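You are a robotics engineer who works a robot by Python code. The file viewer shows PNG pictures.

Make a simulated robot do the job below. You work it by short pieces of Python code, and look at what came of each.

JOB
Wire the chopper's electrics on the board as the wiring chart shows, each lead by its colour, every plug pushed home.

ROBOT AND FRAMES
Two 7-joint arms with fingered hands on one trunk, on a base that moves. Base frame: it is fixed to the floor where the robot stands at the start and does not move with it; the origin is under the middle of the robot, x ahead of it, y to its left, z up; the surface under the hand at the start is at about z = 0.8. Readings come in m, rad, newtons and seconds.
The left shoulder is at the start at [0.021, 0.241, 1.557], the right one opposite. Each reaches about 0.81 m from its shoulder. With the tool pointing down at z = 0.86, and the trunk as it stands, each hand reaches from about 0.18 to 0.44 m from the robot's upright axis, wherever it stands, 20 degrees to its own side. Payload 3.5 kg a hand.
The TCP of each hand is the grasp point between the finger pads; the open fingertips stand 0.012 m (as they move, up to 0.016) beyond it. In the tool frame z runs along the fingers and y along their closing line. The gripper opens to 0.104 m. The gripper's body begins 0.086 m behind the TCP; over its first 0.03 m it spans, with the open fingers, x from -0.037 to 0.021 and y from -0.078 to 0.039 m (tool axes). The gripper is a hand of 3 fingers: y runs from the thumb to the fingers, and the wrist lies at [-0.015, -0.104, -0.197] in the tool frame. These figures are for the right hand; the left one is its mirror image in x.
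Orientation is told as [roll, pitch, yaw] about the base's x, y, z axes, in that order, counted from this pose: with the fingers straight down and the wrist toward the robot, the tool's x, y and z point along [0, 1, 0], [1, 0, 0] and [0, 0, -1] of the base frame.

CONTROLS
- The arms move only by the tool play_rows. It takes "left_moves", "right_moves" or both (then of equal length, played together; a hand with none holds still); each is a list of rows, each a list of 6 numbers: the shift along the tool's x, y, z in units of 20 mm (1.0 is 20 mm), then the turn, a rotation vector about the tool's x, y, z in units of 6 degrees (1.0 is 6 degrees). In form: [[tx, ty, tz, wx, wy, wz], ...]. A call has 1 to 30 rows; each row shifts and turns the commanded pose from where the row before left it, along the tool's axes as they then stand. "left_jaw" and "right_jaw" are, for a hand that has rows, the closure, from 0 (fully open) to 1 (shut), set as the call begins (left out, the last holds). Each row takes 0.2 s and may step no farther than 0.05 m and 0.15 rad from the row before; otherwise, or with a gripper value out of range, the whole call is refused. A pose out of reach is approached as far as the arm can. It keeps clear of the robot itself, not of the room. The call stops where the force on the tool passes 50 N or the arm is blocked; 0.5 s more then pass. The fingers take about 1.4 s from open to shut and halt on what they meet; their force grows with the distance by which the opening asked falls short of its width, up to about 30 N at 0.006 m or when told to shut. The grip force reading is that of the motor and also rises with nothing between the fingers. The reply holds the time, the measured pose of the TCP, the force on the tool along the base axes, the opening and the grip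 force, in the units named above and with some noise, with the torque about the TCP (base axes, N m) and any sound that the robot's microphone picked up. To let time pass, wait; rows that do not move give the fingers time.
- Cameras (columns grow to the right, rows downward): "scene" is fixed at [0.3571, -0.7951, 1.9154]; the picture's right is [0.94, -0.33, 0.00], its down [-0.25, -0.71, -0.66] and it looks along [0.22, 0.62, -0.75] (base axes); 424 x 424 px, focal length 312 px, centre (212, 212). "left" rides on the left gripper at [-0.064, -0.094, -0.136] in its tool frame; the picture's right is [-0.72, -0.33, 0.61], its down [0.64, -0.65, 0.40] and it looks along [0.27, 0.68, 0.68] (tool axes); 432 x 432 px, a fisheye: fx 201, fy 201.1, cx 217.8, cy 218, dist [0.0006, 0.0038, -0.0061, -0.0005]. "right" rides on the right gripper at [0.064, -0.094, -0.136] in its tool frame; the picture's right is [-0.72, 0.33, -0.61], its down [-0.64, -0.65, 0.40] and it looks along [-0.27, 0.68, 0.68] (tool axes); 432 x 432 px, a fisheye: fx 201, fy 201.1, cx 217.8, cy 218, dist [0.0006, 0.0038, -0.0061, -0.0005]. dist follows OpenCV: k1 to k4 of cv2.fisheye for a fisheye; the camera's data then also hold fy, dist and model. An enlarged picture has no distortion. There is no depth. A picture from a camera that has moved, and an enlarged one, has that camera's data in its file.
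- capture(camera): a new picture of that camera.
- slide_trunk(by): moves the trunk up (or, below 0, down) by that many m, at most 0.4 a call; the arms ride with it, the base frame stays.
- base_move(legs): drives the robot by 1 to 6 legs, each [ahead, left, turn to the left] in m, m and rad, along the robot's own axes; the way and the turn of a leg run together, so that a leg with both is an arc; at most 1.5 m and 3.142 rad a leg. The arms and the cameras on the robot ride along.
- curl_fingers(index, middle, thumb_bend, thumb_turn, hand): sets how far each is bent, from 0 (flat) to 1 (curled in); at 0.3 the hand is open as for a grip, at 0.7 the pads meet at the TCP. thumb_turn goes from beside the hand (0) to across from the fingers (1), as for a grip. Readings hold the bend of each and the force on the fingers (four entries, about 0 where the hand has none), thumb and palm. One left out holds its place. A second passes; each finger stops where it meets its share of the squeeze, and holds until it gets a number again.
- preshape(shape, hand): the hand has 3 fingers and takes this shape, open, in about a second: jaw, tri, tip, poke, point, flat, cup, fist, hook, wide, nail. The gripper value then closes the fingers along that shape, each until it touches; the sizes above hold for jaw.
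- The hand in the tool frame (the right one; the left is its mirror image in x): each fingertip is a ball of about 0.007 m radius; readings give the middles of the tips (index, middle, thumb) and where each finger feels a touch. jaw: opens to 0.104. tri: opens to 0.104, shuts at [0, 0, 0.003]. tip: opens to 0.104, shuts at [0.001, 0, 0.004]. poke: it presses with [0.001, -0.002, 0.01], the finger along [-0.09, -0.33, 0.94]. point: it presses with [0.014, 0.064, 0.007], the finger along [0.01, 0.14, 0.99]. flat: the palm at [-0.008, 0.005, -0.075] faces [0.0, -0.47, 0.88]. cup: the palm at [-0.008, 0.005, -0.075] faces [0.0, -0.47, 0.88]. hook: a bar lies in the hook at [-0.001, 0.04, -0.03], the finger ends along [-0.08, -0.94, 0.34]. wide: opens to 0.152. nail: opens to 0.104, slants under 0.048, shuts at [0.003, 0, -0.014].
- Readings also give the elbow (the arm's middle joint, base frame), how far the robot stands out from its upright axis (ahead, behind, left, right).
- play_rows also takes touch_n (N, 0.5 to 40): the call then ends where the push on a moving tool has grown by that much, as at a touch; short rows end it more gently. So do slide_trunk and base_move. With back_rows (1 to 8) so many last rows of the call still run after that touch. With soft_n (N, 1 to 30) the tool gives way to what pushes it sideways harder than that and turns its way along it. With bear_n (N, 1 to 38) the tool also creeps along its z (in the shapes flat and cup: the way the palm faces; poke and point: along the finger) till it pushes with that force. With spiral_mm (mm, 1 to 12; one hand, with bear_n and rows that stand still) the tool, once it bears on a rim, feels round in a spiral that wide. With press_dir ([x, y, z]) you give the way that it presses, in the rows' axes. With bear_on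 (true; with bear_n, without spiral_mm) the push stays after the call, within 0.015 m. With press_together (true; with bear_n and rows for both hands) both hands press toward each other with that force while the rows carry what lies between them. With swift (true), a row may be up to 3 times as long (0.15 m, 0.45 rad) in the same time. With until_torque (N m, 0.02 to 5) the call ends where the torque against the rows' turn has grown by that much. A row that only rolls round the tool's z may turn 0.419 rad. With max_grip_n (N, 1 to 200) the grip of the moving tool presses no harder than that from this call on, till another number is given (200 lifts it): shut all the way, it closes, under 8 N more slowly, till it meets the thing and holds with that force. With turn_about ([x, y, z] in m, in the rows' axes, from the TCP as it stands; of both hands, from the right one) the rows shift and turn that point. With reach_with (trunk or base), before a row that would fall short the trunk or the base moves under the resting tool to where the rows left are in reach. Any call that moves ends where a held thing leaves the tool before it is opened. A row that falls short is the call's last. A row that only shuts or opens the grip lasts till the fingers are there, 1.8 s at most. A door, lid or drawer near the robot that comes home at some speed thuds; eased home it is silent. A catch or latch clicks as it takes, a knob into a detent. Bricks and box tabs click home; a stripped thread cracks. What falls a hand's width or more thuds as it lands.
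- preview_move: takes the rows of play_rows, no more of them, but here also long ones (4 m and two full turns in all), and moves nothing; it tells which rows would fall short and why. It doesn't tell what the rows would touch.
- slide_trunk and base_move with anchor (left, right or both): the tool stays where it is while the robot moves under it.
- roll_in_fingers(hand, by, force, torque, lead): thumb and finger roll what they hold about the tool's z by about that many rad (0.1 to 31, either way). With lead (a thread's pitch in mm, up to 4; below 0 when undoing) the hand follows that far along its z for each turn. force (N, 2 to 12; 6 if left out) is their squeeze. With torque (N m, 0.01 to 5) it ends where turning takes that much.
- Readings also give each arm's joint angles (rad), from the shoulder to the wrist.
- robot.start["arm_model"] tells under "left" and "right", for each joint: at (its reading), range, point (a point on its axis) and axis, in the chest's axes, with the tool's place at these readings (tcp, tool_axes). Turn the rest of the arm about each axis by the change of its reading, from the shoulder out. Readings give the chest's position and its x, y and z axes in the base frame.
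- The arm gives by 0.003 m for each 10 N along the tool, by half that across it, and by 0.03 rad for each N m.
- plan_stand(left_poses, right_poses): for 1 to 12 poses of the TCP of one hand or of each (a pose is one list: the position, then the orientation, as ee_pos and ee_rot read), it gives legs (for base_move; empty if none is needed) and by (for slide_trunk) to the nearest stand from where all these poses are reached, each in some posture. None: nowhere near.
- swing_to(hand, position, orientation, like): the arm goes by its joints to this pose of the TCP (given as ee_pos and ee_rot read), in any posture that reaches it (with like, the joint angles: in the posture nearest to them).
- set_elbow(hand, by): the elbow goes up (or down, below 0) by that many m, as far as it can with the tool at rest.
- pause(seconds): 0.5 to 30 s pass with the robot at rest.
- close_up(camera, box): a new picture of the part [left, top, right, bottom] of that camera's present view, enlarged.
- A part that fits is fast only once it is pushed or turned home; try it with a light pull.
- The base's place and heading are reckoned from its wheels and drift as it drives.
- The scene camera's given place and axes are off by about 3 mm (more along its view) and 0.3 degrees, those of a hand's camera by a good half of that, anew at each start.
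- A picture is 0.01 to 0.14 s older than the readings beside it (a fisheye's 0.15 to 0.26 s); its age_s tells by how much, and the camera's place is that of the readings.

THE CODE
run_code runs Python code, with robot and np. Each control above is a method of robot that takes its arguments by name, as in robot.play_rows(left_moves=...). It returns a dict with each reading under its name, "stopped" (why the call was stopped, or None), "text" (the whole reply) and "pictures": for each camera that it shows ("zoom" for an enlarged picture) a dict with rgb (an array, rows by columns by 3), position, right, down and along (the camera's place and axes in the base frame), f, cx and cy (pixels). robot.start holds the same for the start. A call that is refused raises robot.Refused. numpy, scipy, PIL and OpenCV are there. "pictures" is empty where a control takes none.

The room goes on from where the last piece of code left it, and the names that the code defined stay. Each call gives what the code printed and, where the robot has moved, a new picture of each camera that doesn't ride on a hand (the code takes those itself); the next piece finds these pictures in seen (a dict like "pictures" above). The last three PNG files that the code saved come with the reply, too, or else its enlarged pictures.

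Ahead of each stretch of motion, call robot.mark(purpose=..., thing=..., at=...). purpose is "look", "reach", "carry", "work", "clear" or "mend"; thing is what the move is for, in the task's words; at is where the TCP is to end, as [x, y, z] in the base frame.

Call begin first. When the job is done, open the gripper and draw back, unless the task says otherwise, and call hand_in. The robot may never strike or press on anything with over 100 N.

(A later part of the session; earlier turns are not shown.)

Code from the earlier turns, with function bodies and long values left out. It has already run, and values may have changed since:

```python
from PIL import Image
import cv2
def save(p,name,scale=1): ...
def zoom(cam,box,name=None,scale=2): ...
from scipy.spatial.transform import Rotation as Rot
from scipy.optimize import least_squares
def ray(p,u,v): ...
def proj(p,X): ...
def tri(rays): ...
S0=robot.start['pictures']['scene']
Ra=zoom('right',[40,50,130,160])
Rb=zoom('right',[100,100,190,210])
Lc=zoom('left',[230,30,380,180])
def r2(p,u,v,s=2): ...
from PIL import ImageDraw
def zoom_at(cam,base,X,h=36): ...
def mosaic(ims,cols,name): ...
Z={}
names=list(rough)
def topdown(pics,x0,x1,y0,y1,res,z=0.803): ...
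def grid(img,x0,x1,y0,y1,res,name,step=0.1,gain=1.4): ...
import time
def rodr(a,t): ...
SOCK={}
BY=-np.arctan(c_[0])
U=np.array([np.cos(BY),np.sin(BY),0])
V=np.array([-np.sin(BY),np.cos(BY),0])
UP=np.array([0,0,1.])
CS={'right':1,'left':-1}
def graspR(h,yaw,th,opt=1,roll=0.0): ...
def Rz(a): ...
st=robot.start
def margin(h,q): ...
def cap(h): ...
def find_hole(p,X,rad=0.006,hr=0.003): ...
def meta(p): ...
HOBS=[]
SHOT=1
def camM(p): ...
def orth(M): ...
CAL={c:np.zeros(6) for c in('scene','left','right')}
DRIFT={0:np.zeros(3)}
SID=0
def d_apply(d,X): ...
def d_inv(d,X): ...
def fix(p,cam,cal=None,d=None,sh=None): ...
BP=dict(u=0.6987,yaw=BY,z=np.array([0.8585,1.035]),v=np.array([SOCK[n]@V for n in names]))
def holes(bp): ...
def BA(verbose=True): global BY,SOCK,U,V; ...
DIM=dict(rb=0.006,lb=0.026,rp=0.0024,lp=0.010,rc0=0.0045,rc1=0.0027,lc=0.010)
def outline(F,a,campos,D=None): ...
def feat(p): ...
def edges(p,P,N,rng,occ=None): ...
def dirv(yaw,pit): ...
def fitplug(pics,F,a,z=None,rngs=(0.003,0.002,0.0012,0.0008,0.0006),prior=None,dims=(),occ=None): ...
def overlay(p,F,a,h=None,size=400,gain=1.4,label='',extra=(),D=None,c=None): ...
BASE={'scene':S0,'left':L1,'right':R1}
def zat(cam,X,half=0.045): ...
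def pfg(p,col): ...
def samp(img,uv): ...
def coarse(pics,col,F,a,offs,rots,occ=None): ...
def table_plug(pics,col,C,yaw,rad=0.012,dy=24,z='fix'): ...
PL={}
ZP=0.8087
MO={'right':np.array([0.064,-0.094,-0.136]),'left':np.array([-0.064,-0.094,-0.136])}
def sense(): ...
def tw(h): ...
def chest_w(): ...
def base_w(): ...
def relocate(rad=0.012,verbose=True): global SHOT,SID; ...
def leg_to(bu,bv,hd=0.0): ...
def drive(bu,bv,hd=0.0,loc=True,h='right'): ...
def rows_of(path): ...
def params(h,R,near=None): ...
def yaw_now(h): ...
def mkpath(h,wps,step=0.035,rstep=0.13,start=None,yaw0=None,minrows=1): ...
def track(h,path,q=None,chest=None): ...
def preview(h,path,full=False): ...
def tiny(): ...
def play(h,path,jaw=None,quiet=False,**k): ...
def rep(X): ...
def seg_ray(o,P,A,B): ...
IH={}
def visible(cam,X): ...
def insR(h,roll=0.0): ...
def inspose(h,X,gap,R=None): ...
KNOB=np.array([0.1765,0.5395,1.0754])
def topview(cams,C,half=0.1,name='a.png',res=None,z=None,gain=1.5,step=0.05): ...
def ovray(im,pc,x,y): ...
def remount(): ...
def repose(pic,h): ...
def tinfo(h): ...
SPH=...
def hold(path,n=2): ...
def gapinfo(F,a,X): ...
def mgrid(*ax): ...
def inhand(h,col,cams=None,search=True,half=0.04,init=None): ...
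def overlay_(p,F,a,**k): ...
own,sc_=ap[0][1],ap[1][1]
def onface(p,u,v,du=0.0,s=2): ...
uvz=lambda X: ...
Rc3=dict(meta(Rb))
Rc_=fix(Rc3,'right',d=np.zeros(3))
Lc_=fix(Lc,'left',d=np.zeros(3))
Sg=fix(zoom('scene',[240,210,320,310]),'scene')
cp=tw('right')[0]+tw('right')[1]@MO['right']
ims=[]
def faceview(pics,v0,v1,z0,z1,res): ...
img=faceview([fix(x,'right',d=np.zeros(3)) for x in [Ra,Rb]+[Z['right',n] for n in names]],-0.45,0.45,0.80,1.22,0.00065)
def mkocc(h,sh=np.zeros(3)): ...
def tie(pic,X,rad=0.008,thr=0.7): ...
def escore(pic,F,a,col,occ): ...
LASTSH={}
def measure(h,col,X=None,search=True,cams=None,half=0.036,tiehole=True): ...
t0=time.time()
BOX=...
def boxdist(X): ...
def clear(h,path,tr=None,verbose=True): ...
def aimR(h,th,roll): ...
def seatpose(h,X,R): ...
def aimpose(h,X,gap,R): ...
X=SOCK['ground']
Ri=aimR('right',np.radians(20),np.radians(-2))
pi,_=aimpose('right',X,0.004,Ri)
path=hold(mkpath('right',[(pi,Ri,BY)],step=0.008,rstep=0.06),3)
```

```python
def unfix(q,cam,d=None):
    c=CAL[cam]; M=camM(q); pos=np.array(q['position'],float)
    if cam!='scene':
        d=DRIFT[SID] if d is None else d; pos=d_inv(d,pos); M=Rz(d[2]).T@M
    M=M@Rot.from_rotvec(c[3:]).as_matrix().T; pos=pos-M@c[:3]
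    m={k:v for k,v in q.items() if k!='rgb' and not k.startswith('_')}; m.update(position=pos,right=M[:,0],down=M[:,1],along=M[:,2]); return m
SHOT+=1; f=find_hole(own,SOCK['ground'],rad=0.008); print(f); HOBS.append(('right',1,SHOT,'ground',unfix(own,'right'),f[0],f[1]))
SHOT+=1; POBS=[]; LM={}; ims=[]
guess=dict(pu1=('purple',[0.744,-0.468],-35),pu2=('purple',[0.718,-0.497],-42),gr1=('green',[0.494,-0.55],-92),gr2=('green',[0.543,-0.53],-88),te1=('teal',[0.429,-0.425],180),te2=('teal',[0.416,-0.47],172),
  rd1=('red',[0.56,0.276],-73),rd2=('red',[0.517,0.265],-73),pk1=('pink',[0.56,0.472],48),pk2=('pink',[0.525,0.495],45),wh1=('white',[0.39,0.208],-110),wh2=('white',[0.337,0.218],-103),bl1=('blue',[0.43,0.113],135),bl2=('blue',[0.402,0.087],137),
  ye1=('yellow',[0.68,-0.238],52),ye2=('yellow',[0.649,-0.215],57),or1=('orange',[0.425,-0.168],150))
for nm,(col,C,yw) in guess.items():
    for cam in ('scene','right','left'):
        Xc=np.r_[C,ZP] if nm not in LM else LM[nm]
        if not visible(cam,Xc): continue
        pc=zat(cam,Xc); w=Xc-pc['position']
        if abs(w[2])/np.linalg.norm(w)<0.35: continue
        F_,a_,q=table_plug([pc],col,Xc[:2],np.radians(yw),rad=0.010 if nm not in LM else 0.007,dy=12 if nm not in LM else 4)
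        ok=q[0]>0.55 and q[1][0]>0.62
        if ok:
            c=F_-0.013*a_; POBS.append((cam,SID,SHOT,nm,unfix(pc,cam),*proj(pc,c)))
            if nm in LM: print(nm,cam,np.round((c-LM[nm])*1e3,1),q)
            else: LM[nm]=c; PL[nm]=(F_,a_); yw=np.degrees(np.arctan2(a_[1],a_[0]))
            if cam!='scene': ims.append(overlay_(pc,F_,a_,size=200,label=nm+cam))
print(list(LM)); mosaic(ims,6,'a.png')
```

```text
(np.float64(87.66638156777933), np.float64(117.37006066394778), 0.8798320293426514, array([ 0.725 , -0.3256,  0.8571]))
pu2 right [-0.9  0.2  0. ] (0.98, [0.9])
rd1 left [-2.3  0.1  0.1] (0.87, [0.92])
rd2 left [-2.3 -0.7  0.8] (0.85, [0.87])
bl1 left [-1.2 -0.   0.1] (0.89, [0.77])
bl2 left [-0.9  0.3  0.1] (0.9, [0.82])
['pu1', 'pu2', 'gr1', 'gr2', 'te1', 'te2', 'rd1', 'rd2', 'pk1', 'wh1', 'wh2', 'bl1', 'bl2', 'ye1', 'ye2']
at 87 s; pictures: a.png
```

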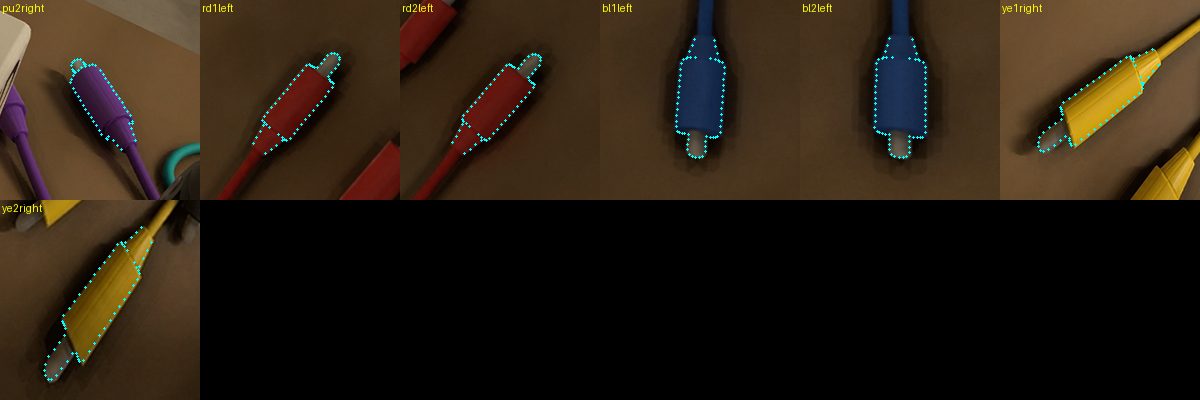

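```python
def sight(cam,rad=0.006,minc=0.25):
    b=fix(BASE[cam],cam); out=[]; E=[]
    for nm in names:
        X=SOCK[nm]; uv=proj(b,X); w=X-b['position']
        if np.hypot(*(uv-218))>190 or (w@U)/np.linalg.norm(w)<minc: continue
        p0=zoom_at(cam,b,X); p=fix(p0,cam); f=find_hole(p,X,rad=rad)
        if f and f[2]>0.87:
            o,d=ray(p,f[0],f[1]); E.append((X-o)-((X-o)@d)*d); out.append((cam,SID,SHOT,nm,meta(p0),f[0],f[1]))
    return out,np.array(E)
o_,E=sight('left'); print(len(o_),np.round(E*1e3,1)); HOBS.extend(o_)
save(BASE['right'],'b.png',2)
```

```text
10 [[ 0.9 -0.5  0.8]
 [ 0.3 -0.4  0.8]
 [ 0.3 -0.2  0.9]
 [ 0.2 -0.2  0.8]
 [ 0.2 -0.1  0.8]
 [ 0.2 -0.   0.8]
 [ 0.7 -0.5  0.8]
 [ 0.3 -0.5  0.6]
 [ 0.4 -0.5  0.8]
 [ 0.3 -0.4  0.6]]
at 87 s; pictures: b.png
```

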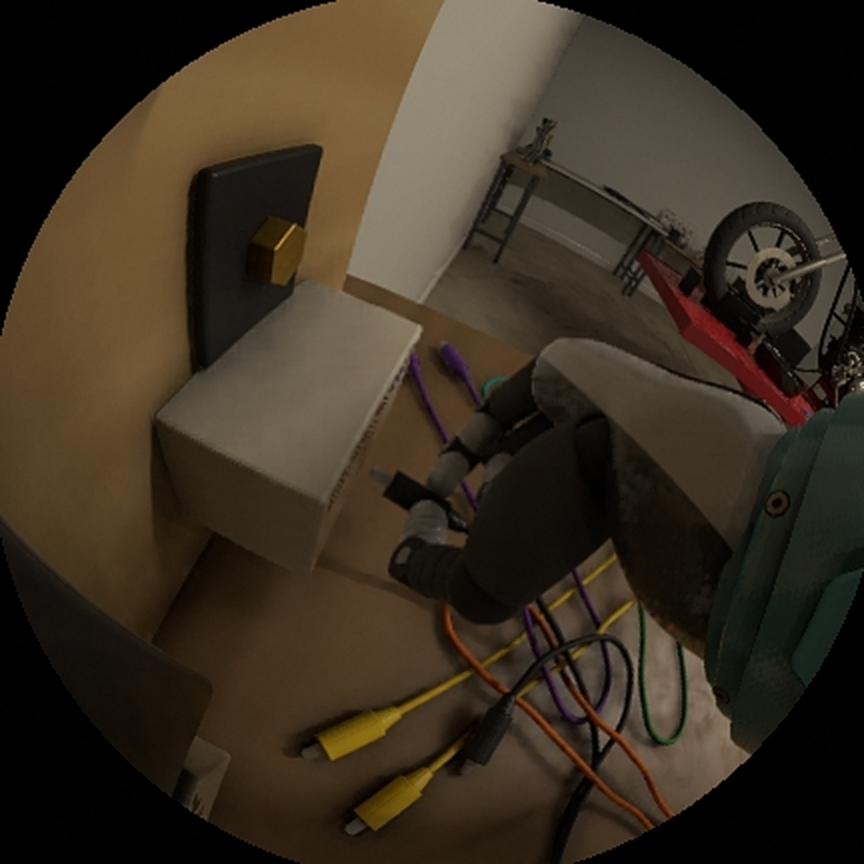

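```python
old={o[3]:o for o in HOBS if o[0]=='left' and o[2]==2}
for o in o_[:5]:
    if o[3] in old:
        E2=[]
        for oo in (old[o[3]],o):
            p_,d=ray(fix(oo[4],'left'),oo[5],oo[6]); X_=SOCK[o[3]]; E2.append(((X_-p_)-((X_-p_)@d)*d)*1e3)
        print(o[3],np.round(E2,2).tolist())
def BA(verbose=True,ssh=0.0003):
    global SOCK,U,V,BY,ZP
    sids=sorted(k for k in DRIFT if k); ALL=HOBS+POBS; shots=sorted({(o[0],o[2]) for o in ALL if o[0]!='scene'}); cams=['scene','left','right']
    lms=sorted(n for n in {o[3] for o in POBS} if sum(o[3]==n for o in POBS)>1); ALL=HOBS+[o for o in POBS if o[3] in lms]
    x0=np.r_[np.concatenate([CAL[c] for c in cams]),BP['u'],BP['yaw'],BP['z'],BP['v'],np.concatenate([DRIFT[k] for k in sids]+[[]]),np.zeros(6*len(shots)),np.concatenate([LM[n][:2] for n in lms]+[[]]),ZP]
    nb=42; ns=nb+3*len(sids); nl=ns+6*len(shots); groups={}
    for o in ALL: groups.setdefault((o[0],o[1],o[2]),[]).append(o)
    G=[]
    for (c,s,sh),os_ in groups.items():
        dirs=np.array([[(o[5]-o[4]['cx'])/o[4]['f'],(o[6]-o[4]['cy'])/o[4]['f'],1] for o in os_]); dirs/=np.linalg.norm(dirs,axis=1)[:,None]
        G.append((c,s,sh,os_[0][4],[o[3] for o in os_],dirs,np.array([0.35/o[4]['f'] for o in os_]),np.array([0.0003 if o[3] in lms else 0.0001 for o in os_])))
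    def unpack(x):
        dr={0:np.zeros(3)}
        for i,k in enumerate(sids): dr[k]=x[nb+3*i:nb+3*i+3]
        return {c:x[6*i:6*i+6] for i,c in enumerate(cams)},dict(u=x[18],yaw=x[19],z=x[20:22],v=x[22:42]),dr,{k:x[ns+6*i:ns+6*i+6] for i,k in enumerate(shots)},{n:np.r_[x[nl+2*i:nl+2*i+2],x[-1]] for i,n in enumerate(lms)}
    def f(x,raw=False):
        cal,bp,dr,sh,lm=unpack(x); H=holes(bp); H.update(lm); out=[]; rr=[]
        for c,s,k,m,nms,dirs,sg,s2 in G:
            q=fix(m,c,cal[c],dr[s],sh.get((c,k))); D=(np.array([H[n] for n in nms])-q['position'])@camM(q)
            dist=np.linalg.norm(D,axis=1); e=D/dist[:,None]-dirs
            out.append((e/np.hypot(sg,s2/dist)[:,None]).ravel()); rr.append((c,s,k,len(nms),round(float(np.sqrt((np.linalg.norm(e,axis=1)**2*dist**2).mean())*1e3),2),np.round(sh.get((c,k),np.zeros(1))*1e3,1).tolist()))
        if raw: return rr
        out.append(cal['scene']/[.003,.003,.005,.005,.005,.005]); out.append([(x[-1]-0.806)/0.0005])
        for c in cams[1:]: out.append(cal[c]/[.002,.002,.003,.003,.003,.003])
        for k in sh: out.append(sh[k]/ssh/[1,1,1,2.5,2.5,2.5])
        for k in sids: out.append(dr[k]/[.05,.05,.1])
        iv={n:bp['v'][i] for i,n in enumerate(names)}
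        out.append(np.array([iv[a]-iv[b]-0.036 for a,b in (('cneg','cpos'),('ihead','iign'),('iign','ibat'),('ibat','iacc'),('iacc','itail'),('breg','bkey'),('bkey','bbat'),('pos','neg'),('bin','bout'),('tail','stop'))])/0.0003)
        return np.concatenate(out)
    s=least_squares(f,x0,loss='soft_l1',f_scale=2.0,x_scale=0.001,max_nfev=25)
    cal,bp,dr,sh,lm=unpack(s.x); CAL.update(cal); BP.update(bp); DRIFT.update(dr); LM.update(lm); ZP=s.x[-1]
    SOCK=holes(BP); BY=BP['yaw']; U=np.array([np.cos(BY),np.sin(BY),0]); V=np.array([-U[1],U[0],0])
    print({c:np.round(cal[c]*1e3,1).tolist() for c in cams},'u %.4f yaw %.2f'%(BP['u'],np.degrees(BY)),'z',BP['z'],'ZP %.4f'%ZP,'drift',np.round(DRIFT[SID]*1e3,1))
    if verbose:
        for r_ in f(s.x,True): print('  ',r_)
own_raw=dict(unfix(own,'right'),rgb=own['rgb'])
BA()
cur=zat('right',np.array([0.69,-0.41,0.80]),0.06); ims=[]
for pc in (fix(own_raw,'right'),cur):
    img=topdown([pc],0.64,0.76,-0.47,-0.35,0.00025,z=ZP-0.004); grid(img,0.64,0.76,-0.47,-0.35,0.00025,'a.png',step=0.02,gain=2.0); ims.append(Image.open('a.png').copy())
mosaic(ims,2,'a.png')
```

```text
cpos [[0.13, -0.26, 0.06], [0.86, -0.5, 0.78]]
ihead [[-0.1, -0.36, -0.33], [0.29, -0.36, 0.8]]
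iign [[-0.15, -0.22, -0.4], [0.29, -0.2, 0.89]]
ibat [[-0.22, -0.04, -0.64], [0.24, -0.18, 0.8]]
iacc [[-0.22, -0.02, -0.64], [0.24, -0.12, 0.81]]
{'scene': [0.1, -3.4, -2.6, 2.3, -0.5, 6.4], 'left': [0.2, 0.9, 2.6, -2.9, 2.3, 1.9], 'right': [-1.6, 1.4, 3.0, -2.8, -0.6, -1.8]} u 0.6979 yaw 4.41 z [0.8593 1.034 ] ZP 0.8061 drift [-0.9 -0.3 -1.6]
   ('scene', 0, 0, 18, 0.07, [0.0])
   ('right', 0, 0, 18, 0.15, [-0.3, 0.0, 0.1, -0.2, -0.2, -0.4])
   ('left', 0, 0, 18, 0.19, [-0.3, 0.1, -0.2, -0.3, -0.2, -0.9])
   ('left', 0, 1, 14, 0.14, [0.1, 0.1, -0.1, -0.0, 0.4, 0.0])
   ('right', 0, 1, 14, 0.22, [0.2, 0.0, 0.6, -0.8, 0.2, 1.8])
   ('left', 1, 2, 10, 0.13, [0.4, 0.0, 0.4, -0.6, -0.1, 0.8])
   ('right', 1, 2, 10, 0.16, [0.0, -0.0, -1.4, 1.1, 0.0, -1.1])
   ('right', 1, 3, 1, 0.03, [0.0, -0.2, 0.0, 0.2, 0.0, 0.0])
   ('left', 1, 4, 14, 0.14, [-0.2, -0.2, 0.0, 0.9, 0.1, 0.1])
   ('scene', 1, 4, 5, 0.25, [0.0])
   ('right', 1, 4, 1, 0.18, [-0.1, 0.2, 0.0, -0.3, -0.1, -0.0])
at 87 s; pictures: a.png
```

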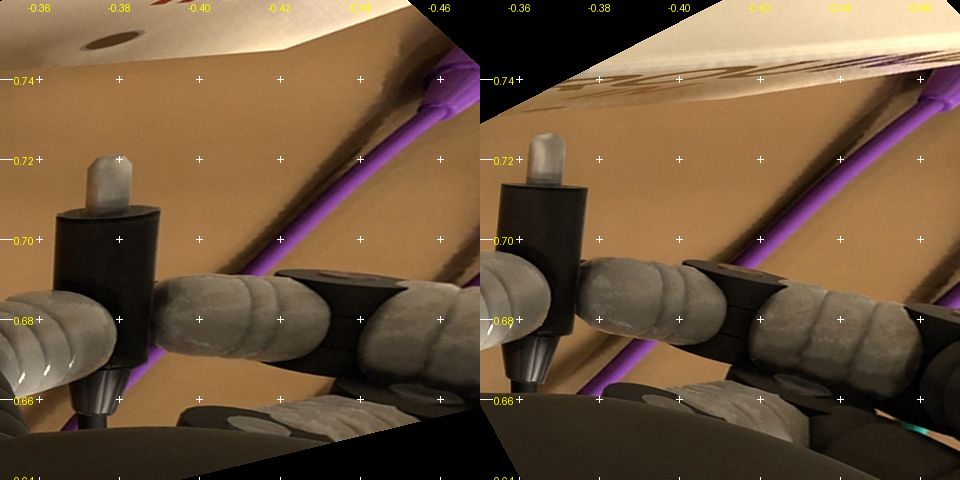

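```python
BOXN={'head':['head'],'ign':['ihead','iign','ibat','iacc','itail'],'brake':['bin','bout'],'tl':['tail','stop'],'points':['points'],'coil':['cneg','cpos'],'reg':['reg'],'brk':['breg','bkey','bbat'],'bat':['pos','neg'],'gnd':['ground']}
BOXOF={n:b for b,l_ in BOXN.items() for n in l_}
BW={1:0.045,2:0.045,3:0.058,5:0.094}; BD=dict(lo=0.012,hi=0.044,dep=0.052)
def boxgeom(b):
    c=np.mean([SOCK[n] for n in BOXN[b]],0); return c,BW[len(BOXN[b])]
def rayboxes(o,P,shr=0.002):
    B=np.array(BOX[:21]); lo=np.stack([BP['u']+B[:,0]+shr,B[:,1]+shr,B[:,3]-0.0025+shr],1); hi=np.stack([np.full(len(B),BP['u']+0.052),B[:,2]-shr,B[:,4]-0.0025-shr],1)
    Mx=np.array([U,V,UP]); o2=Mx@o; D=(P-o)@Mx.T; D[np.abs(D)<1e-9]=1e-9
    t0=(lo[:,None]-o2)/D[None]; t1=(hi[:,None]-o2)/D[None]; tn=np.minimum(t0,t1).max(2); tf=np.maximum(t0,t1).min(2)
    return ((tn<tf)&(tf>0)&(tn<0.985)).any(0)
def boxedges(b,o):
    c,w=boxgeom(b); P=[];N=[];T=[]
    faces={'f':(-U,c),'l':(V,c+w*V),'r':(-V,c-w*V),'t':(UP,c+BD['hi']*UP),'b':(-UP,c-BD['lo']*UP)}
    vis={k:((o-x)@n)/np.linalg.norm(o-x) for k,(n,x) in faces.items()}
    zs={'t':BD['hi'],'b':-BD['lo']}; vs={'l':w,'r':-w}; E=[]
    for k in 'tb': E.append(('f',k,c+zs[k]*UP-w*V,c+zs[k]*UP+w*V))
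    for k in 'lr': E.append(('f',k,c+vs[k]*V-BD['lo']*UP,c+vs[k]*V+BD['hi']*UP))
    for k in 'tb':
        for m in 'lr': E.append((k,m,c+zs[k]*UP+vs[m]*V,c+zs[k]*UP+vs[m]*V+BD['dep']*U))
    for f1,f2,A,B in E:
        if max(vis[f1],vis[f2])<0.0: continue
        L=np.linalg.norm(B-A); t=(B-A)/L; out=faces[f1][0]+faces[f2][0]; sil=min(vis[f1],vis[f2])<0
        for s in np.arange(0.004,L-0.003,0.004):
            X=A+s*t; n=np.cross(t,X-o); n/=np.linalg.norm(n); n*=np.sign(n@out+1e-9)
            P.append(X-0.0003*out); N.append(n); T.append(f1+f2+('s' if sil else 'c'))
    return np.array(P),np.array(N),np.array(T)
from collections import defaultdict
acc=defaultdict(list)
for b in BOXN:
    for cam in ('scene','right','left'):
        pc=fix(Z[cam,BOXN[b][len(BOXN[b])//2]],cam,d=np.zeros(3)); P,N,T=boxedges(b,pc['position'])
        uv,n2,w,sc=edges(pc,P,N,0.003,occ=lambda p_,P_:rayboxes(p_['position'],P_)); r_=((uv-proj(pc,P))*n2).sum(1)/sc
        c,_=boxgeom(b)
        for t in set(T):
            k=(T==t)&(w>0.5)
            if k.sum()>4 and t[0]=='f' and np.std(r_[k])<0.0005:
                ax={'t':UP,'b':-UP,'l':V,'r':-V}[t[1]]; g=np.mean(N[k]@ax)
                if abs(g)>0.45: acc[t[1] if t[1] in 'tb' else 'w%d'%len(BOXN[b])].append(round(float(np.median(r_[k])/g*1e3),1))
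for k,v in acc.items(): print(k,np.median(v),v)
```

```text
w1 0.2 [-0.3, 0.0, 0.1, 0.2, 1.3, 1.1, 1.2]
b 0.65 [0.1, 1.2, 0.4, 1.7, 0.5, 2.1, 0.3, 1.8, 0.0, 1.2, 0.1, 0.8, 0.1, 1.8, 0.2, 1.5, 0.3, 2.0, 0.4, 1.8]
w5 0.5 [-0.0, 1.0]
t -1.0 [-3.4, 0.1, -1.0, -4.0, -0.6]
w2 0.5 [-0.3, 1.0, 0.4, 1.0, 0.5, -0.2, 0.5, 1.2, -0.2, 0.3, 1.9, -0.2, 0.3, 0.8, 1.0, 0.7]
w3 0.8 [0.5, 1.2, 0.8]
at 87 s; pictures: none, as the robot has not moved
```

```python
def boxtie(cam,sock,occ=None,hole=True,dbg=False):
    """translation of a hand camera that puts the socket box (and hole) where it is seen"""
    b=BOXOF[sock]; X=SOCK[sock]; pc=zat(cam,X+0.012*UP+0.005*U,0.06); sh=np.zeros(3); pos0=pc['position'].copy(); hs_=[]
    if hole:
        for n in BOXN[b]:
            w=SOCK[n]-pos0
            if (w@U)/np.linalg.norm(w)>0.12:
                f=find_hole(pc,SOCK[n],rad=0.007)
                if f and f[2]>0.82: hs_.append((SOCK[n],ray(pc,f[0],f[1])[1]))
    for rg in (0.003,0.002,0.001,0.0008):
        pc['position']=pos0+sh; P,N,T=boxedges(b,pc['position'])
        uv,n2,w,sc=edges(pc,P,N,rg,occ=lambda p_,P_:rayboxes(p_['position'],P_)|(occ(p_,P_) if occ else False))
        w=w*np.array([1.0 if t[2]=='s' else 0.4 for t in T]); cnt={t:max(1,((T==t)&(w>0.1)).sum()) for t in set(T)}; w=w/np.array([cnt[t] for t in T])
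        def f(s):
            q=dict(meta(pc)); q['position']=pos0+s
            o=[((proj(q,P)-uv)*n2).sum(1)/sc/0.0004,]
            o[0]=np.sign(o[0])*np.sqrt(np.log1p(o[0]**2))*np.sqrt(w)
            for Xh,d in hs_: o.append(np.cross(Xh-pos0-s,d)/0.0002)
            return np.concatenate(o+[s/0.0015])
        sh=least_squares(f,sh,x_scale=0.001).x
    pc['position']=pos0+sh
    if dbg:
        r_=((uv-proj(pc,P))*n2).sum(1)/sc; print({t:(int(((T==t)&(w>0)).sum()),round(float(np.median(r_[(T==t)&(w>0)])*1e3),2)) for t in set(T) if ((T==t)&(w>0)).any()},len(hs_))
        im=overlay_(pc,None,None,c=X+0.012*UP,h=0.06,size=800,gain=1.6,extra=[X]); d=ImageDraw.Draw(im)
        for q,ww in zip(proj(pc,P)@im.M[:,:2].T+im.M[:,2],w): d.ellipse([q[0]-1,q[1]-1,q[0]+1,q[1]+1],fill=(0,255,255) if ww>0 else (255,0,0))
        im.save('b.png')
    return sh,len(hs_)
def measure(h,col,sock=None,search=True,cams=None,half=0.036,dbg=False):
    p,R=tw(h); other='left' if h=='right' else 'right'; Ft,at=IH[h]; F=p+R@Ft; a=R@at; cen=F-0.003*a
    X=SOCK[sock] if sock else None; sh,nh=boxtie(h,sock,mkocc(h),dbg=dbg) if sock else (np.zeros(3),0)
    own=zat(h,cen,half); own['position']=own['position']+sh
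    LASTSH[h]=sh; p=p+sh; F=F+sh; occ0=mkocc(h,sh); occ=lambda p_,P_: occ0(p_,P_)|rayboxes(p_['position'],P_,0.0)
    ft=np.array(st[h+'_fingertips']); mid=p+R@((ft[0]+ft[2])/2+[0,0,0.002])
    def prior(F,a):
        e=(mid-F); e=e-(e@a)*a
        return np.r_[(e@R[:,1])/0.0012,(e@np.cross(a,R[:,1]))/0.003,(a@R[:,1])/0.1]
    if search:
        s=(mid-F)@a; cands=[]
        for dp in np.radians([-24,-12,0,12]):
            best=(-9,)
            for dy in np.radians(np.arange(-15,16,3)):
                a2=rodr(np.cross(a,R[:,1]),dy)@rodr(R[:,1],-dp*CS[h])@a; F2=mid-s*a2; up=np.cross(a2,R[:,1])
                offs=mgrid(np.arange(-0.006,0.0061,0.001),np.arange(-0.004,0.0041,0.001))@np.array([a2,up])
                F3,a3,sc=coarse([own],col,F2,a2,offs,[a2],occ0)
                if sc>best[0]: best=(sc,F3,a3)
            F3,a3,inl,D=fitplug([own],best[1],best[2],rngs=(0.0015,0.001,0.0006),prior=prior,occ=occ)
            cands.append((escore(own,F3,a3,col,occ)-0.5*(prior(F3,a3)**2).sum(),F3,a3))
        F,a=max(cands,key=lambda c:c[0])[1:]
    else: F,a,inl,D=fitplug([own],F,a,rngs=(0.0015,0.001,0.0006),prior=prior,occ=occ)
    F1,a1=F,a; allp=[(h,own)]; pics=[own]; used=[h]; o=own['position']; sec=[]
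    for c in (cams if cams is not None else ('scene',other)):
        if not visible(c,F): continue
        pc=zat(c,cen,half)
        if sock and c!='scene':
            pc,s2=tie(pc,X,rad=0.005,thr=0.8)
            if s2 is None: pc['position']=pc['position']+boxtie(c,sock,occ0)[0]
        allp.append((c,pc)); sec.append((c,pc))
    if sec:
        B=F-0.026*a; wf=(F-o)/np.linalg.norm(F-o); wb=(B-o)/np.linalg.norm(B-o); T=[]
        for df in np.arange(-0.007,0.0071,0.0007):
            for db in np.arange(-0.006,0.0061,0.002):
                F2=F+df*wf; a2=F2-(B+db*wb); a2/=np.linalg.norm(a2)
                T.append(([escore(pc,F2,a2,col,occ) for c,pc in sec],F2,a2,0.5*(prior(F2,a2)**2).sum()))
        Sx=np.array([t[0] for t in T]); good=(Sx.max(0)>14)&(Sx.max(0)>1.5*np.median(Sx,0))
        if good.any():
            j=(Sx[:,good].sum(1)-np.array([t[3] for t in T])).argmax(); F,a=T[j][1:3]
            for g,(c,pc) in zip(good,sec):
                if g: pics.append(pc); used.append(c)
    F,a,inl,D=fitplug(pics,F,a,rngs=(0.001,0.0007,0.0005,0.0005),prior=prior,occ=occ)
    IH[h]=(R.T@(F-p),R.T@a); tip=F+DIM['lp']*a
    print('  plug',used,[round(escore(q_,F,a,col,occ)) for q_ in pics],'shift',np.round(sh*1e3,1),nh,'tip(tool)',np.round(R.T@(tip-p)*1e3,1),'own-only',np.round(R.T@(F1+DIM['lp']*a1-p)*1e3,1),'tilt %.1f side %.1f'%(np.degrees(np.arctan2(IH[h][1][2],abs(IH[h][1][0]))),np.degrees(np.arcsin(IH[h][1][1]))),'front %.1f'%((F-mid)@a*1e3))
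    if sock: gapinfo(F,a,X)
    mosaic([overlay_(q_,F,a,h=0.028,size=400,label=c,c=F-0.002*a,extra=[X] if sock else [],gain=1.6) for c,q_ in allp],len(allp),'a.png')
    return F,a
F,a=measure('right','black','ground',dbg=True)
```

```text
{np.str_('tlc'): (11, 0.23), np.str_('frs'): (13, -0.04), np.str_('flc'): (13, 0.03), np.str_('trs'): (12, -0.12), np.str_('ftc'): (21, 0.18), np.str_('fbs'): (21, -0.15), np.str_('bls'): (12, -0.16)} 0
  plug ['right', 'scene'] [55, 22] shift [-0.1  0.   1.3] 0 tip(tool) [29.8 -1.8 -1.7] own-only [30.2 -1.9 -1.8] tilt 15.0 side 1.2 front 18.3
tip-hole uvz [-4.5 -4.9 -3.2] axis yaw,pitch [-5.8  5.2]
at 87 s; pictures: b.png, a.png
```

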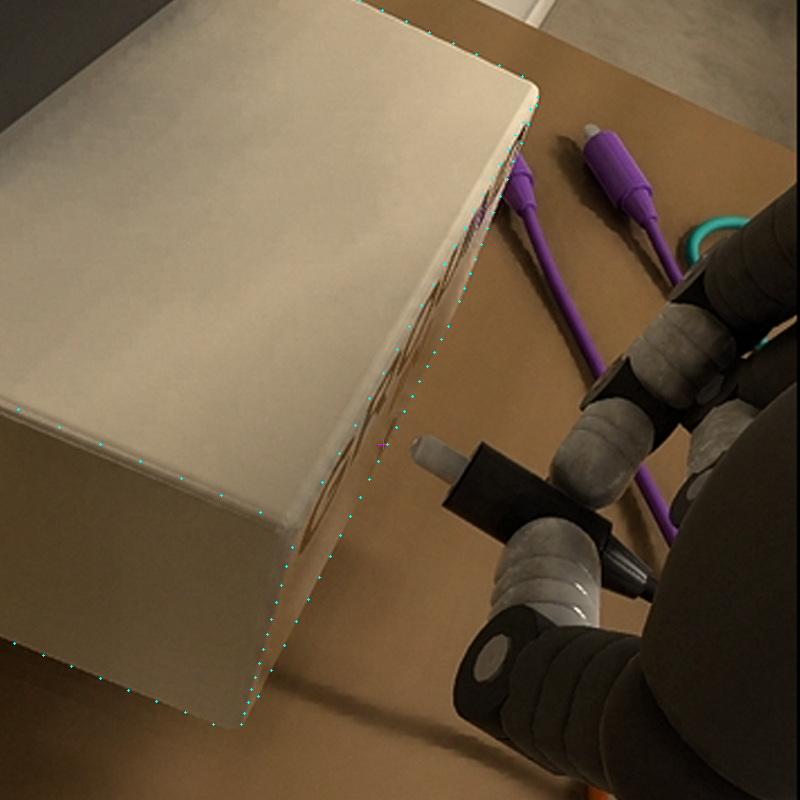

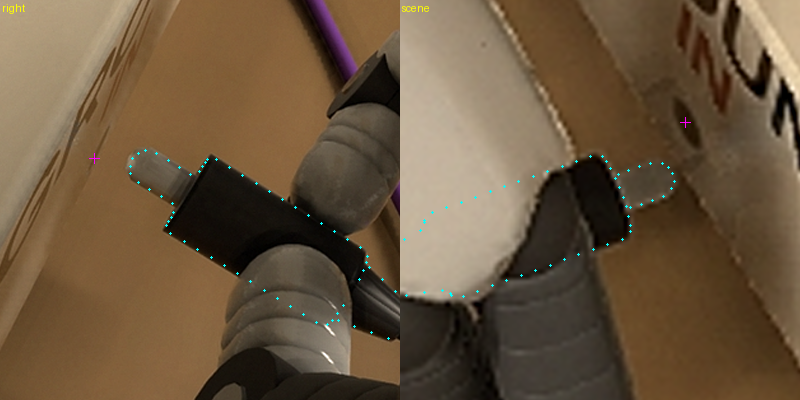

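```python
BOX=[(b[0],b[1],b[2],b[3]-0.0025,b[4]-0.0025) for b in BOX]
def rayboxes(o,P,shr=0.002):
    B=np.array(BOX[:21]); lo=np.stack([BP['u']+B[:,0]+shr,B[:,1]+shr,B[:,3]+shr],1); hi=np.stack([np.full(len(B),BP['u']+0.052),B[:,2]-shr,B[:,4]-shr],1)
    Mx=np.array([U,V,UP]); o2=Mx@o; D=(P-o)@Mx.T; D[np.abs(D)<1e-9]=1e-9
    t0=(lo[:,None]-o2)/D[None]; t1=(hi[:,None]-o2)/D[None]; tn=np.minimum(t0,t1).max(2); tf=np.maximum(t0,t1).min(2)
    return ((tn<tf)&(tf>0)&(tn<0.985)).any(0)
X=SOCK['ground']
for th in (22,20,18):
    for ro in (-6,-3):
        R=aimR('right',np.radians(th),np.radians(ro)); p,_=seatpose('right',X,R); c=p+R@SPH[-1,:3]; print(th,ro,round(boxdist(c)-0.015,4),uvz(c),round(np.degrees((R@IH['right'][1])[2]),1))
Ri=aimR('right',np.radians(21),np.radians(-4)); pi,_=aimpose('right',X,0.002,Ri)
path=hold(mkpath('right',[(pi,Ri,BY)],step=0.004,rstep=0.04),3); clear('right',path)
play('right',path); tinfo('right'); F,a=measure('right','black','ground',search=False)
```

```text
22 -6 0.0065 [ 0.6874 -0.2581  1.0013] 7.1
22 -3 0.0038 [ 0.6867 -0.2657  1.0074] 7.1
20 -6 0.0031 [ 0.6923 -0.2581  1.0009] 5.1
20 -3 0.0017 [ 0.6919 -0.2656  1.0069] 5.1
18 -6 0.0005 [ 0.6972 -0.258   1.0003] 3.1
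18 -3 0.0012 [ 0.697  -0.2655  1.0063] 3.1
clear {'table': 0.05, 'board': 0.025, 'cam': 0.005, 'wall': 0.789, 'knob': 0.731, 'ik': 0.0, 'margin': 0.435} end q [ 0.49  0.03 -0.19  1.18 -0.66 -1.4   1.88]
t 88.0 stopped None | pos [ 0.6981 -0.3277  0.8475] rot [ 0.363 -0.066 -1.486] F [-0.2, 0.1, 0.0] w 0.0047 grip 5.2 [4.9, 0.1, 0.0, 0.0, 5.1, 0.1]
   right joints allow a turn about the tool's z of: [1.222, -3.665]
   err mm [ 0.1  0.5 -1.2] deg [ 0.21  0.19 -0.46] q [0.517, 0.108, -0.316, 1.182, -0.55, -1.456, 1.955]
   tips [0.004, 0.0091, -0.0134] [0.0042, -0.013, -0.0135] touch [[-0.0002, 0.0041, -0.0082], None, [0.0008, -0.0077, -0.0078]] forces [4.9, 0.1, 0.0, 0.0, 5.1, 0.1] mean [-0.22, 0.17, 0.06]
  plug ['right', 'scene'] [59, 16] shift [-0.4 -0.3  1.9] 0 tip(tool) [29.5 -1.4  0. ] own-only [30.3 -2.4 -1.4] tilt 16.7 side 1.3 front 18.7
tip-hole uvz [-1.7 -0.6 -2.7] axis yaw,pitch [-0.7  4.2]
at 88 s; pictures: scene, a.png
```

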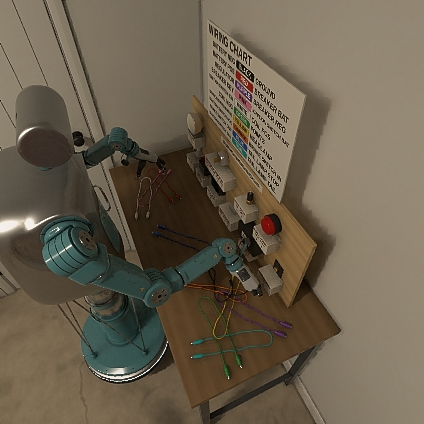

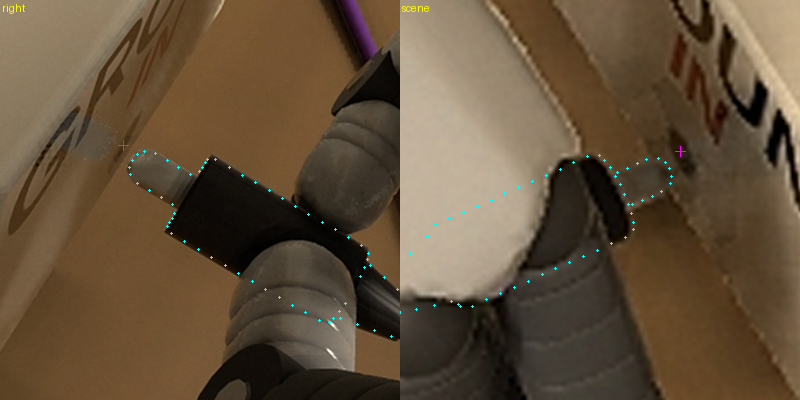

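```python
robot.mark(purpose='work',thing='black plug into GROUND',at=rep(tw('right')[0]+0.011*U))
p,R=tw('right'); p1=p+0.0022*UP+0.0003*V
path=[(p,R),(p1,R),(p1+0.0005*U,R)]+[(p1+(0.0005+0.001*i)*U+0.00007*i*UP,R) for i in range(1,7)]
play('right',hold(path,2),touch_n=3.0); tinfo('right'); F,a=measure('right','black','ground',search=False)
```

```text
t 90.2 stopped None | pos [ 0.7035 -0.3274  0.8491] rot [ 0.363 -0.066 -1.486] F [-3.6, -1.4, -1.5] w 0.0047 grip 4.7 [5.3, 0.0, 0.0, 0.1, 5.0, 0.1]
   right joints allow a turn about the tool's z of: [1.047, -3.665]
   err mm [-2.5 -1.6  0.6] deg [-0.01  0.18 -0.11] q [0.552, 0.14, -0.377, 1.159, -0.492, -1.475, 1.988]
   tips [0.004, 0.0091, -0.0134] [0.0016, -0.0126, -0.0139] touch [[-0.0005, 0.0035, -0.0084], None, [-0.0012, -0.0081, -0.0076]] forces [5.3, 0.0, 0.0, 0.1, 5.0, 0.1] mean [-2.65, -0.33, -0.53]
  plug ['right', 'scene'] [50, 14] shift [1.  1.  1.3] 0 tip(tool) [28.  -1.4 -2.4] own-only [28.1 -0.7 -1.4] tilt 13.7 side 3.5 front 17.6
tip-hole uvz [ 1.3 -0.6  1.7] axis yaw,pitch [-2.8  7.1]
at 90 s; pictures: scene, a.png
```

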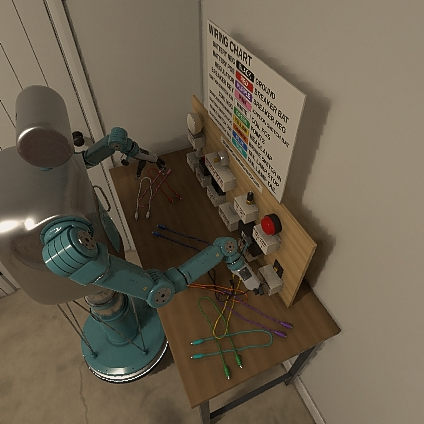

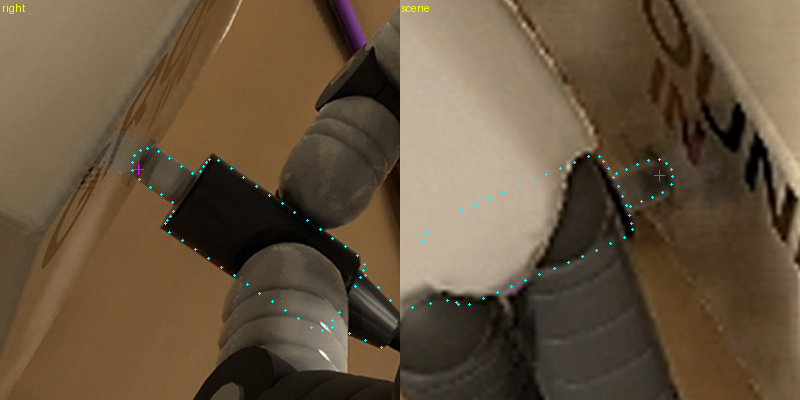

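```python
def nudge(h,d,n,tail=2,**k):
    p,R=tw(h); play(h,hold([(p+d*i/n,R) for i in range(n+1)],tail),**k); tinfo(h)
nudge('right',0.005*U,5,touch_n=6.0); F,a=measure('right','black','ground',search=False)
```

```text
t 91.8 stopped None | pos [ 0.709  -0.3263  0.8495] rot [ 0.365 -0.066 -1.486] F [-1.2, 0.4, 0.7] w 0.005 grip 4.8 [5.0, 0.0, 0.0, 0.1, 4.7, 0.0]
   right joints allow a turn about the tool's z of: [1.047, -3.491]
   err mm [1.2 0.7 0.1] deg [-0.07 -0.12  0.05] q [0.571, 0.133, -0.377, 1.127, -0.492, -1.461, 1.991]
   tips [0.003, 0.0087, -0.0132] [0.0034, -0.0121, -0.0152] touch [[-0.0003, 0.004, -0.0081], None, [-0.0012, -0.0084, -0.0083]] forces [5.0, 0.0, 0.0, 0.1, 4.7, 0.0] mean [-1.17, -0.22, 0.01]
  plug ['right'] [26] shift [0.2 0.4 1.3] 0 tip(tool) [ 31.3  -6.5 -11.3] own-only [ 31.1  -5.9 -10.4] tilt 4.8 side 1.2 front 18.9
tip-hole uvz [ 6.6  5.4 11. ] axis yaw,pitch [ 0.1 15.8]
at 92 s; pictures: scene, a.png
```

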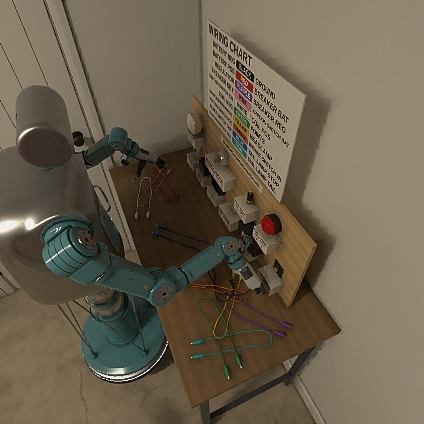

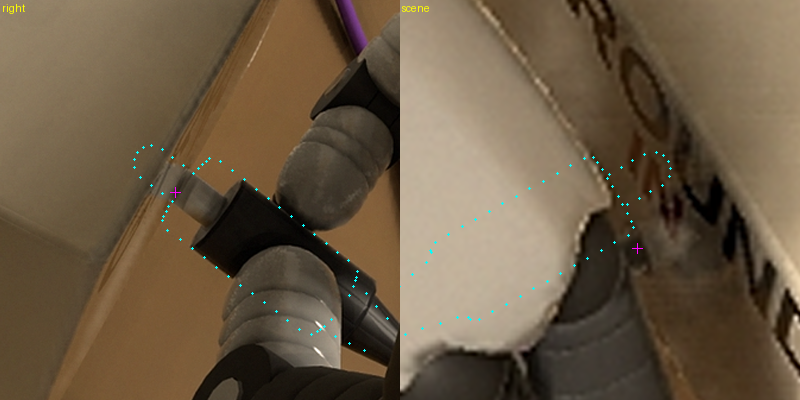

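```python
IH['right']=(np.array([0.0135,-0.0015,-0.007]),np.array([0.96,0.02,0.28])/np.linalg.norm([0.96,0.02,0.28]))
F,a=measure('right','black','ground',search=True)
X=SOCK['ground']; pc=zat('right',X,0.02); pc['position']=pc['position']+LASTSH['right']
ring=[X+0.00275*(np.cos(t)*V+np.sin(t)*UP) for t in np.linspace(0,2*np.pi,8,endpoint=False)]
mosaic([overlay_(pc,None,None,c=X-0.006*U,h=0.018,size=700,gain=2.2),overlay_(pc,F,a,c=X-0.006*U,h=0.018,size=700,gain=2.2,extra=ring)],2,'b.png')
```

```text
plug ['right'] [40] shift [0.2 0.4 1.4] 0 tip(tool) [ 25.8  -6.3 -11.2] own-only [ 25.9  -6.4 -11.5] tilt 5.5 side 1.4 front 13.5
tip-hole uvz [1.6 5.  9. ] axis yaw,pitch [-0.1 15.2]
at 92 s; pictures: a.png, b.png
```

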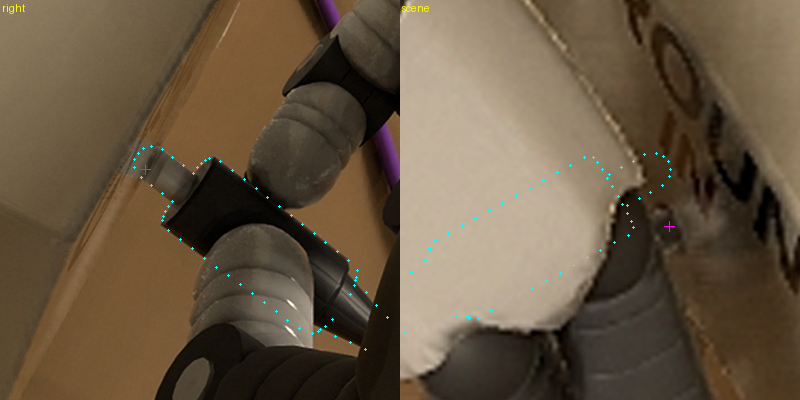

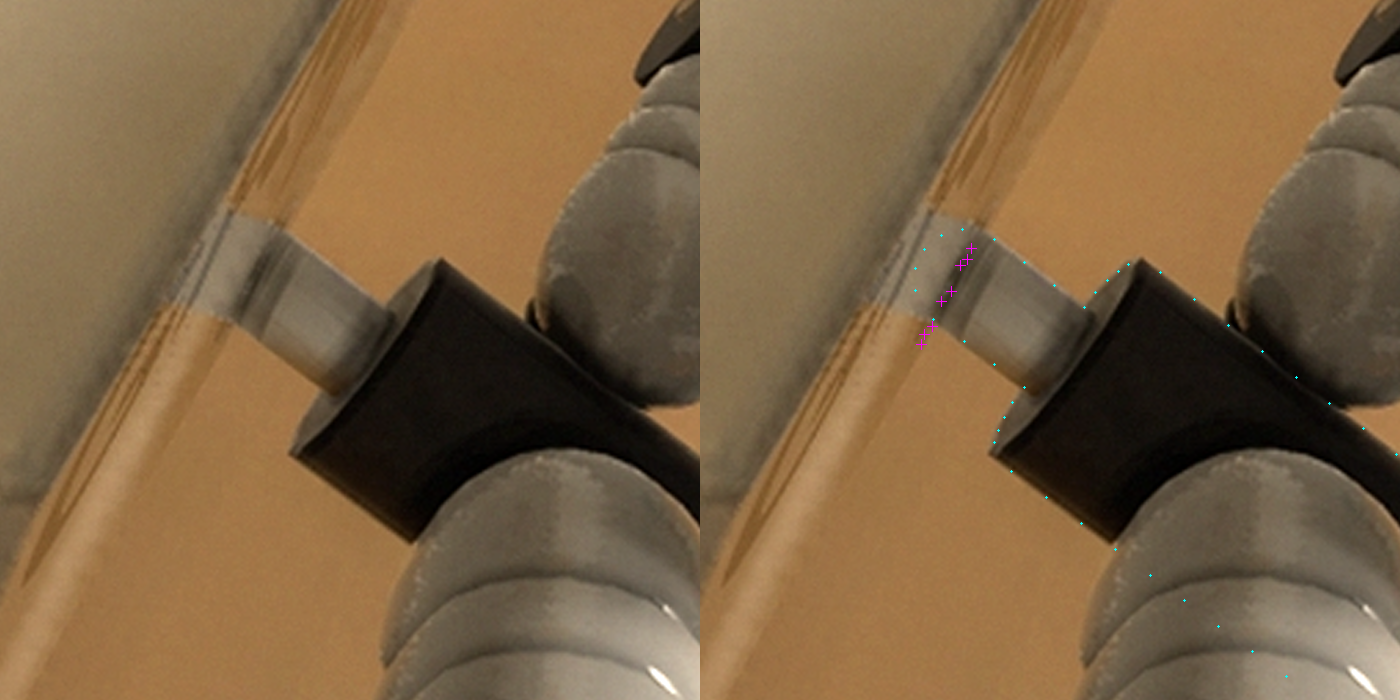

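```python
ps_=zat('scene',X,0.03); ims=[overlay_(ps_,None,None,c=X-0.006*U,h=0.02,size=600,gain=2.5,extra=ring)]
pc=zat('right',X-0.015*U,0.035); pc['position']=pc['position']+LASTSH['right']; occ=mkocc('right',LASTSH['right'])
def pr_tip(F,a):
    e=F+0.0075*a-X; return np.r_[(e@V)/0.0005,e[2]/0.0005]
F0=X-0.007*dirv(BY,0.2)
F2,a2,inl,D=fitplug([pc],F0,dirv(BY-0.1,0.25),rngs=(0.002,0.0015,0.001,0.0006),prior=pr_tip,occ=lambda p_,P_: occ(p_,P_)|((P_-X)@U>-0.001)); gapinfo(F2,a2,X); print(inl)
p,R=tw('right'); p=p+LASTSH['right']; print(R.T@(F2-p)*1e3,R.T@a2, 'touch',[uvz(p+R@np.array(t))-uvz(X) for t in st['right_touch'] if t], 'tips',[uvz(p+R@np.array(t))-uvz(X) for t in st['right_fingertips']])
ims.append(overlay_(pc,F2,a2,c=X-0.015*U,h=0.03,size=600,gain=2.5)); mosaic(ims,2,'b.png')
```

```text
tip-hole uvz [ 2.  -0.2  0.1] axis yaw,pitch [-8.8  2.2]
[0.07]
[14.5303 -3.0576 -5.3653] [0.9324 0.1607 0.3238] touch [array([-0.0217, -0.0062, -0.0025]), array([-0.0227,  0.0062, -0.0035])] tips [array([-0.0204, -0.0104,  0.0037]), array([-0.046 ,  0.0042,  0.0401]), array([-0.0208,  0.0104,  0.0043])]
at 92 s; pictures: b.png
```

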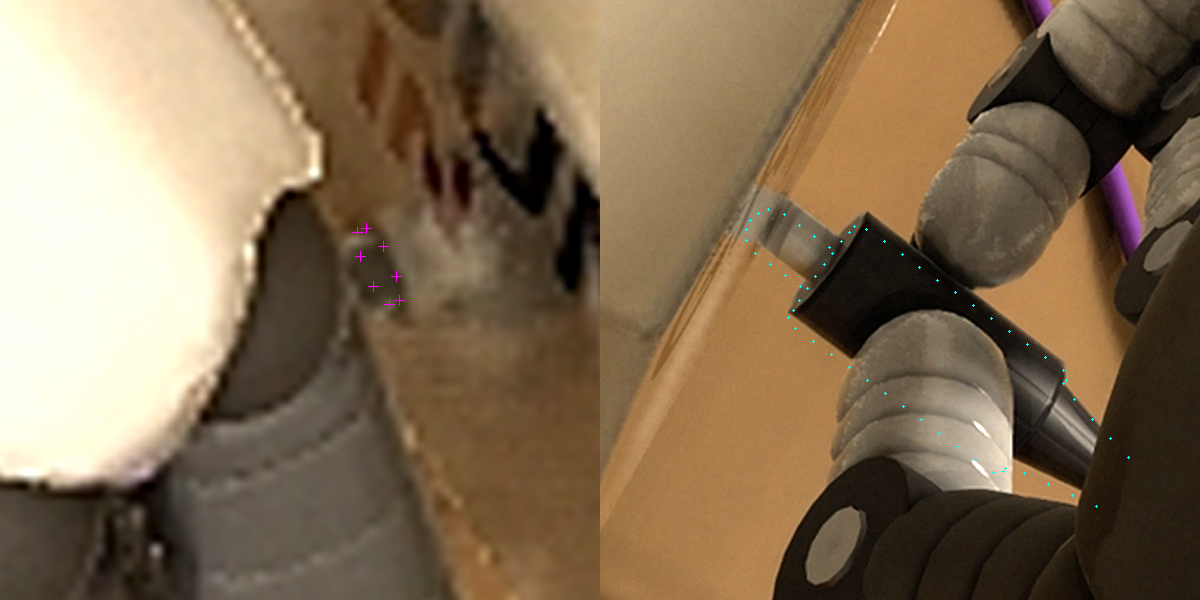

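```python
o1,_=tie(fix(own_raw,'right'),X); s1=dict(sc_); s1.update({k:v for k,v in fix(dict(meta(S0)),'scene').items() if k in('position','right','down','along')})
F3=X+np.array([-0.0287,0.0039,0.0011])@np.array([U,V,UP]); a3=dirv(BY+0.09,0.25)
F3,a3,inl,D=fitplug([o1,s1],F3,a3,rngs=(0.0012,0.001,0.0006,0.0004),dims=('rb','lb','rp','lp')); print(inl,{k:round(v*1e3,2) for k,v in D.items()}); gapinfo(F3,a3,X)
p2=np.array([0.0,0,0])
for pit in (0.1,0.3):
    F2,a2,inl,D=fitplug([pc],X-0.007*dirv(BY,pit),dirv(BY,pit),rngs=(0.002,0.0015,0.001,0.0006),prior=lambda F,a: np.r_[((F+0.0075*a-X)@V)/0.001,(F+0.0075*a-X)[2]/0.001],occ=lambda p_,P_: occ(p_,P_)|((P_-X)@U>-0.002),dims=('rb','lb')); gapinfo(F2,a2,X); print(inl,{k:round(v*1e3,2) for k,v in D.items()})
mosaic([overlay_(pc,None,None,c=X-0.02*U,h=0.025,size=700,gain=3.5),overlay_(pc,F2,a2,c=X-0.02*U,h=0.025,size=700,gain=3.5,D=D)],2,'b.png')
```

```text
[0.85, 0.59] {'rb': np.float64(6.16), 'lb': np.float64(25.54), 'rp': np.float64(2.66), 'lp': np.float64(9.47), 'rc0': 4.6, 'rc1': 2.6, 'lc': 10.0}
tip-hole uvz [-20.1   4.9   3.2] axis yaw,pitch [ 7.  15.3]
tip-hole uvz [ 1.7 -0.2  0.1] axis yaw,pitch [-9.   2.2]
[0.19] {'rb': np.float64(6.69), 'lb': np.float64(21.54), 'rp': 2.4, 'lp': 9.0, 'rc0': 4.6, 'rc1': 2.6, 'lc': 10.0}
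tip-hole uvz [ 1.5 -0.7  0.3] axis yaw,pitch [-9.   2.1]
[0.25] {'rb': np.float64(6.79), 'lb': np.float64(9.02), 'rp': 2.4, 'lp': 9.0, 'rc0': 4.6, 'rc1': 2.6, 'lc': 10.0}
at 92 s; pictures: b.png
```

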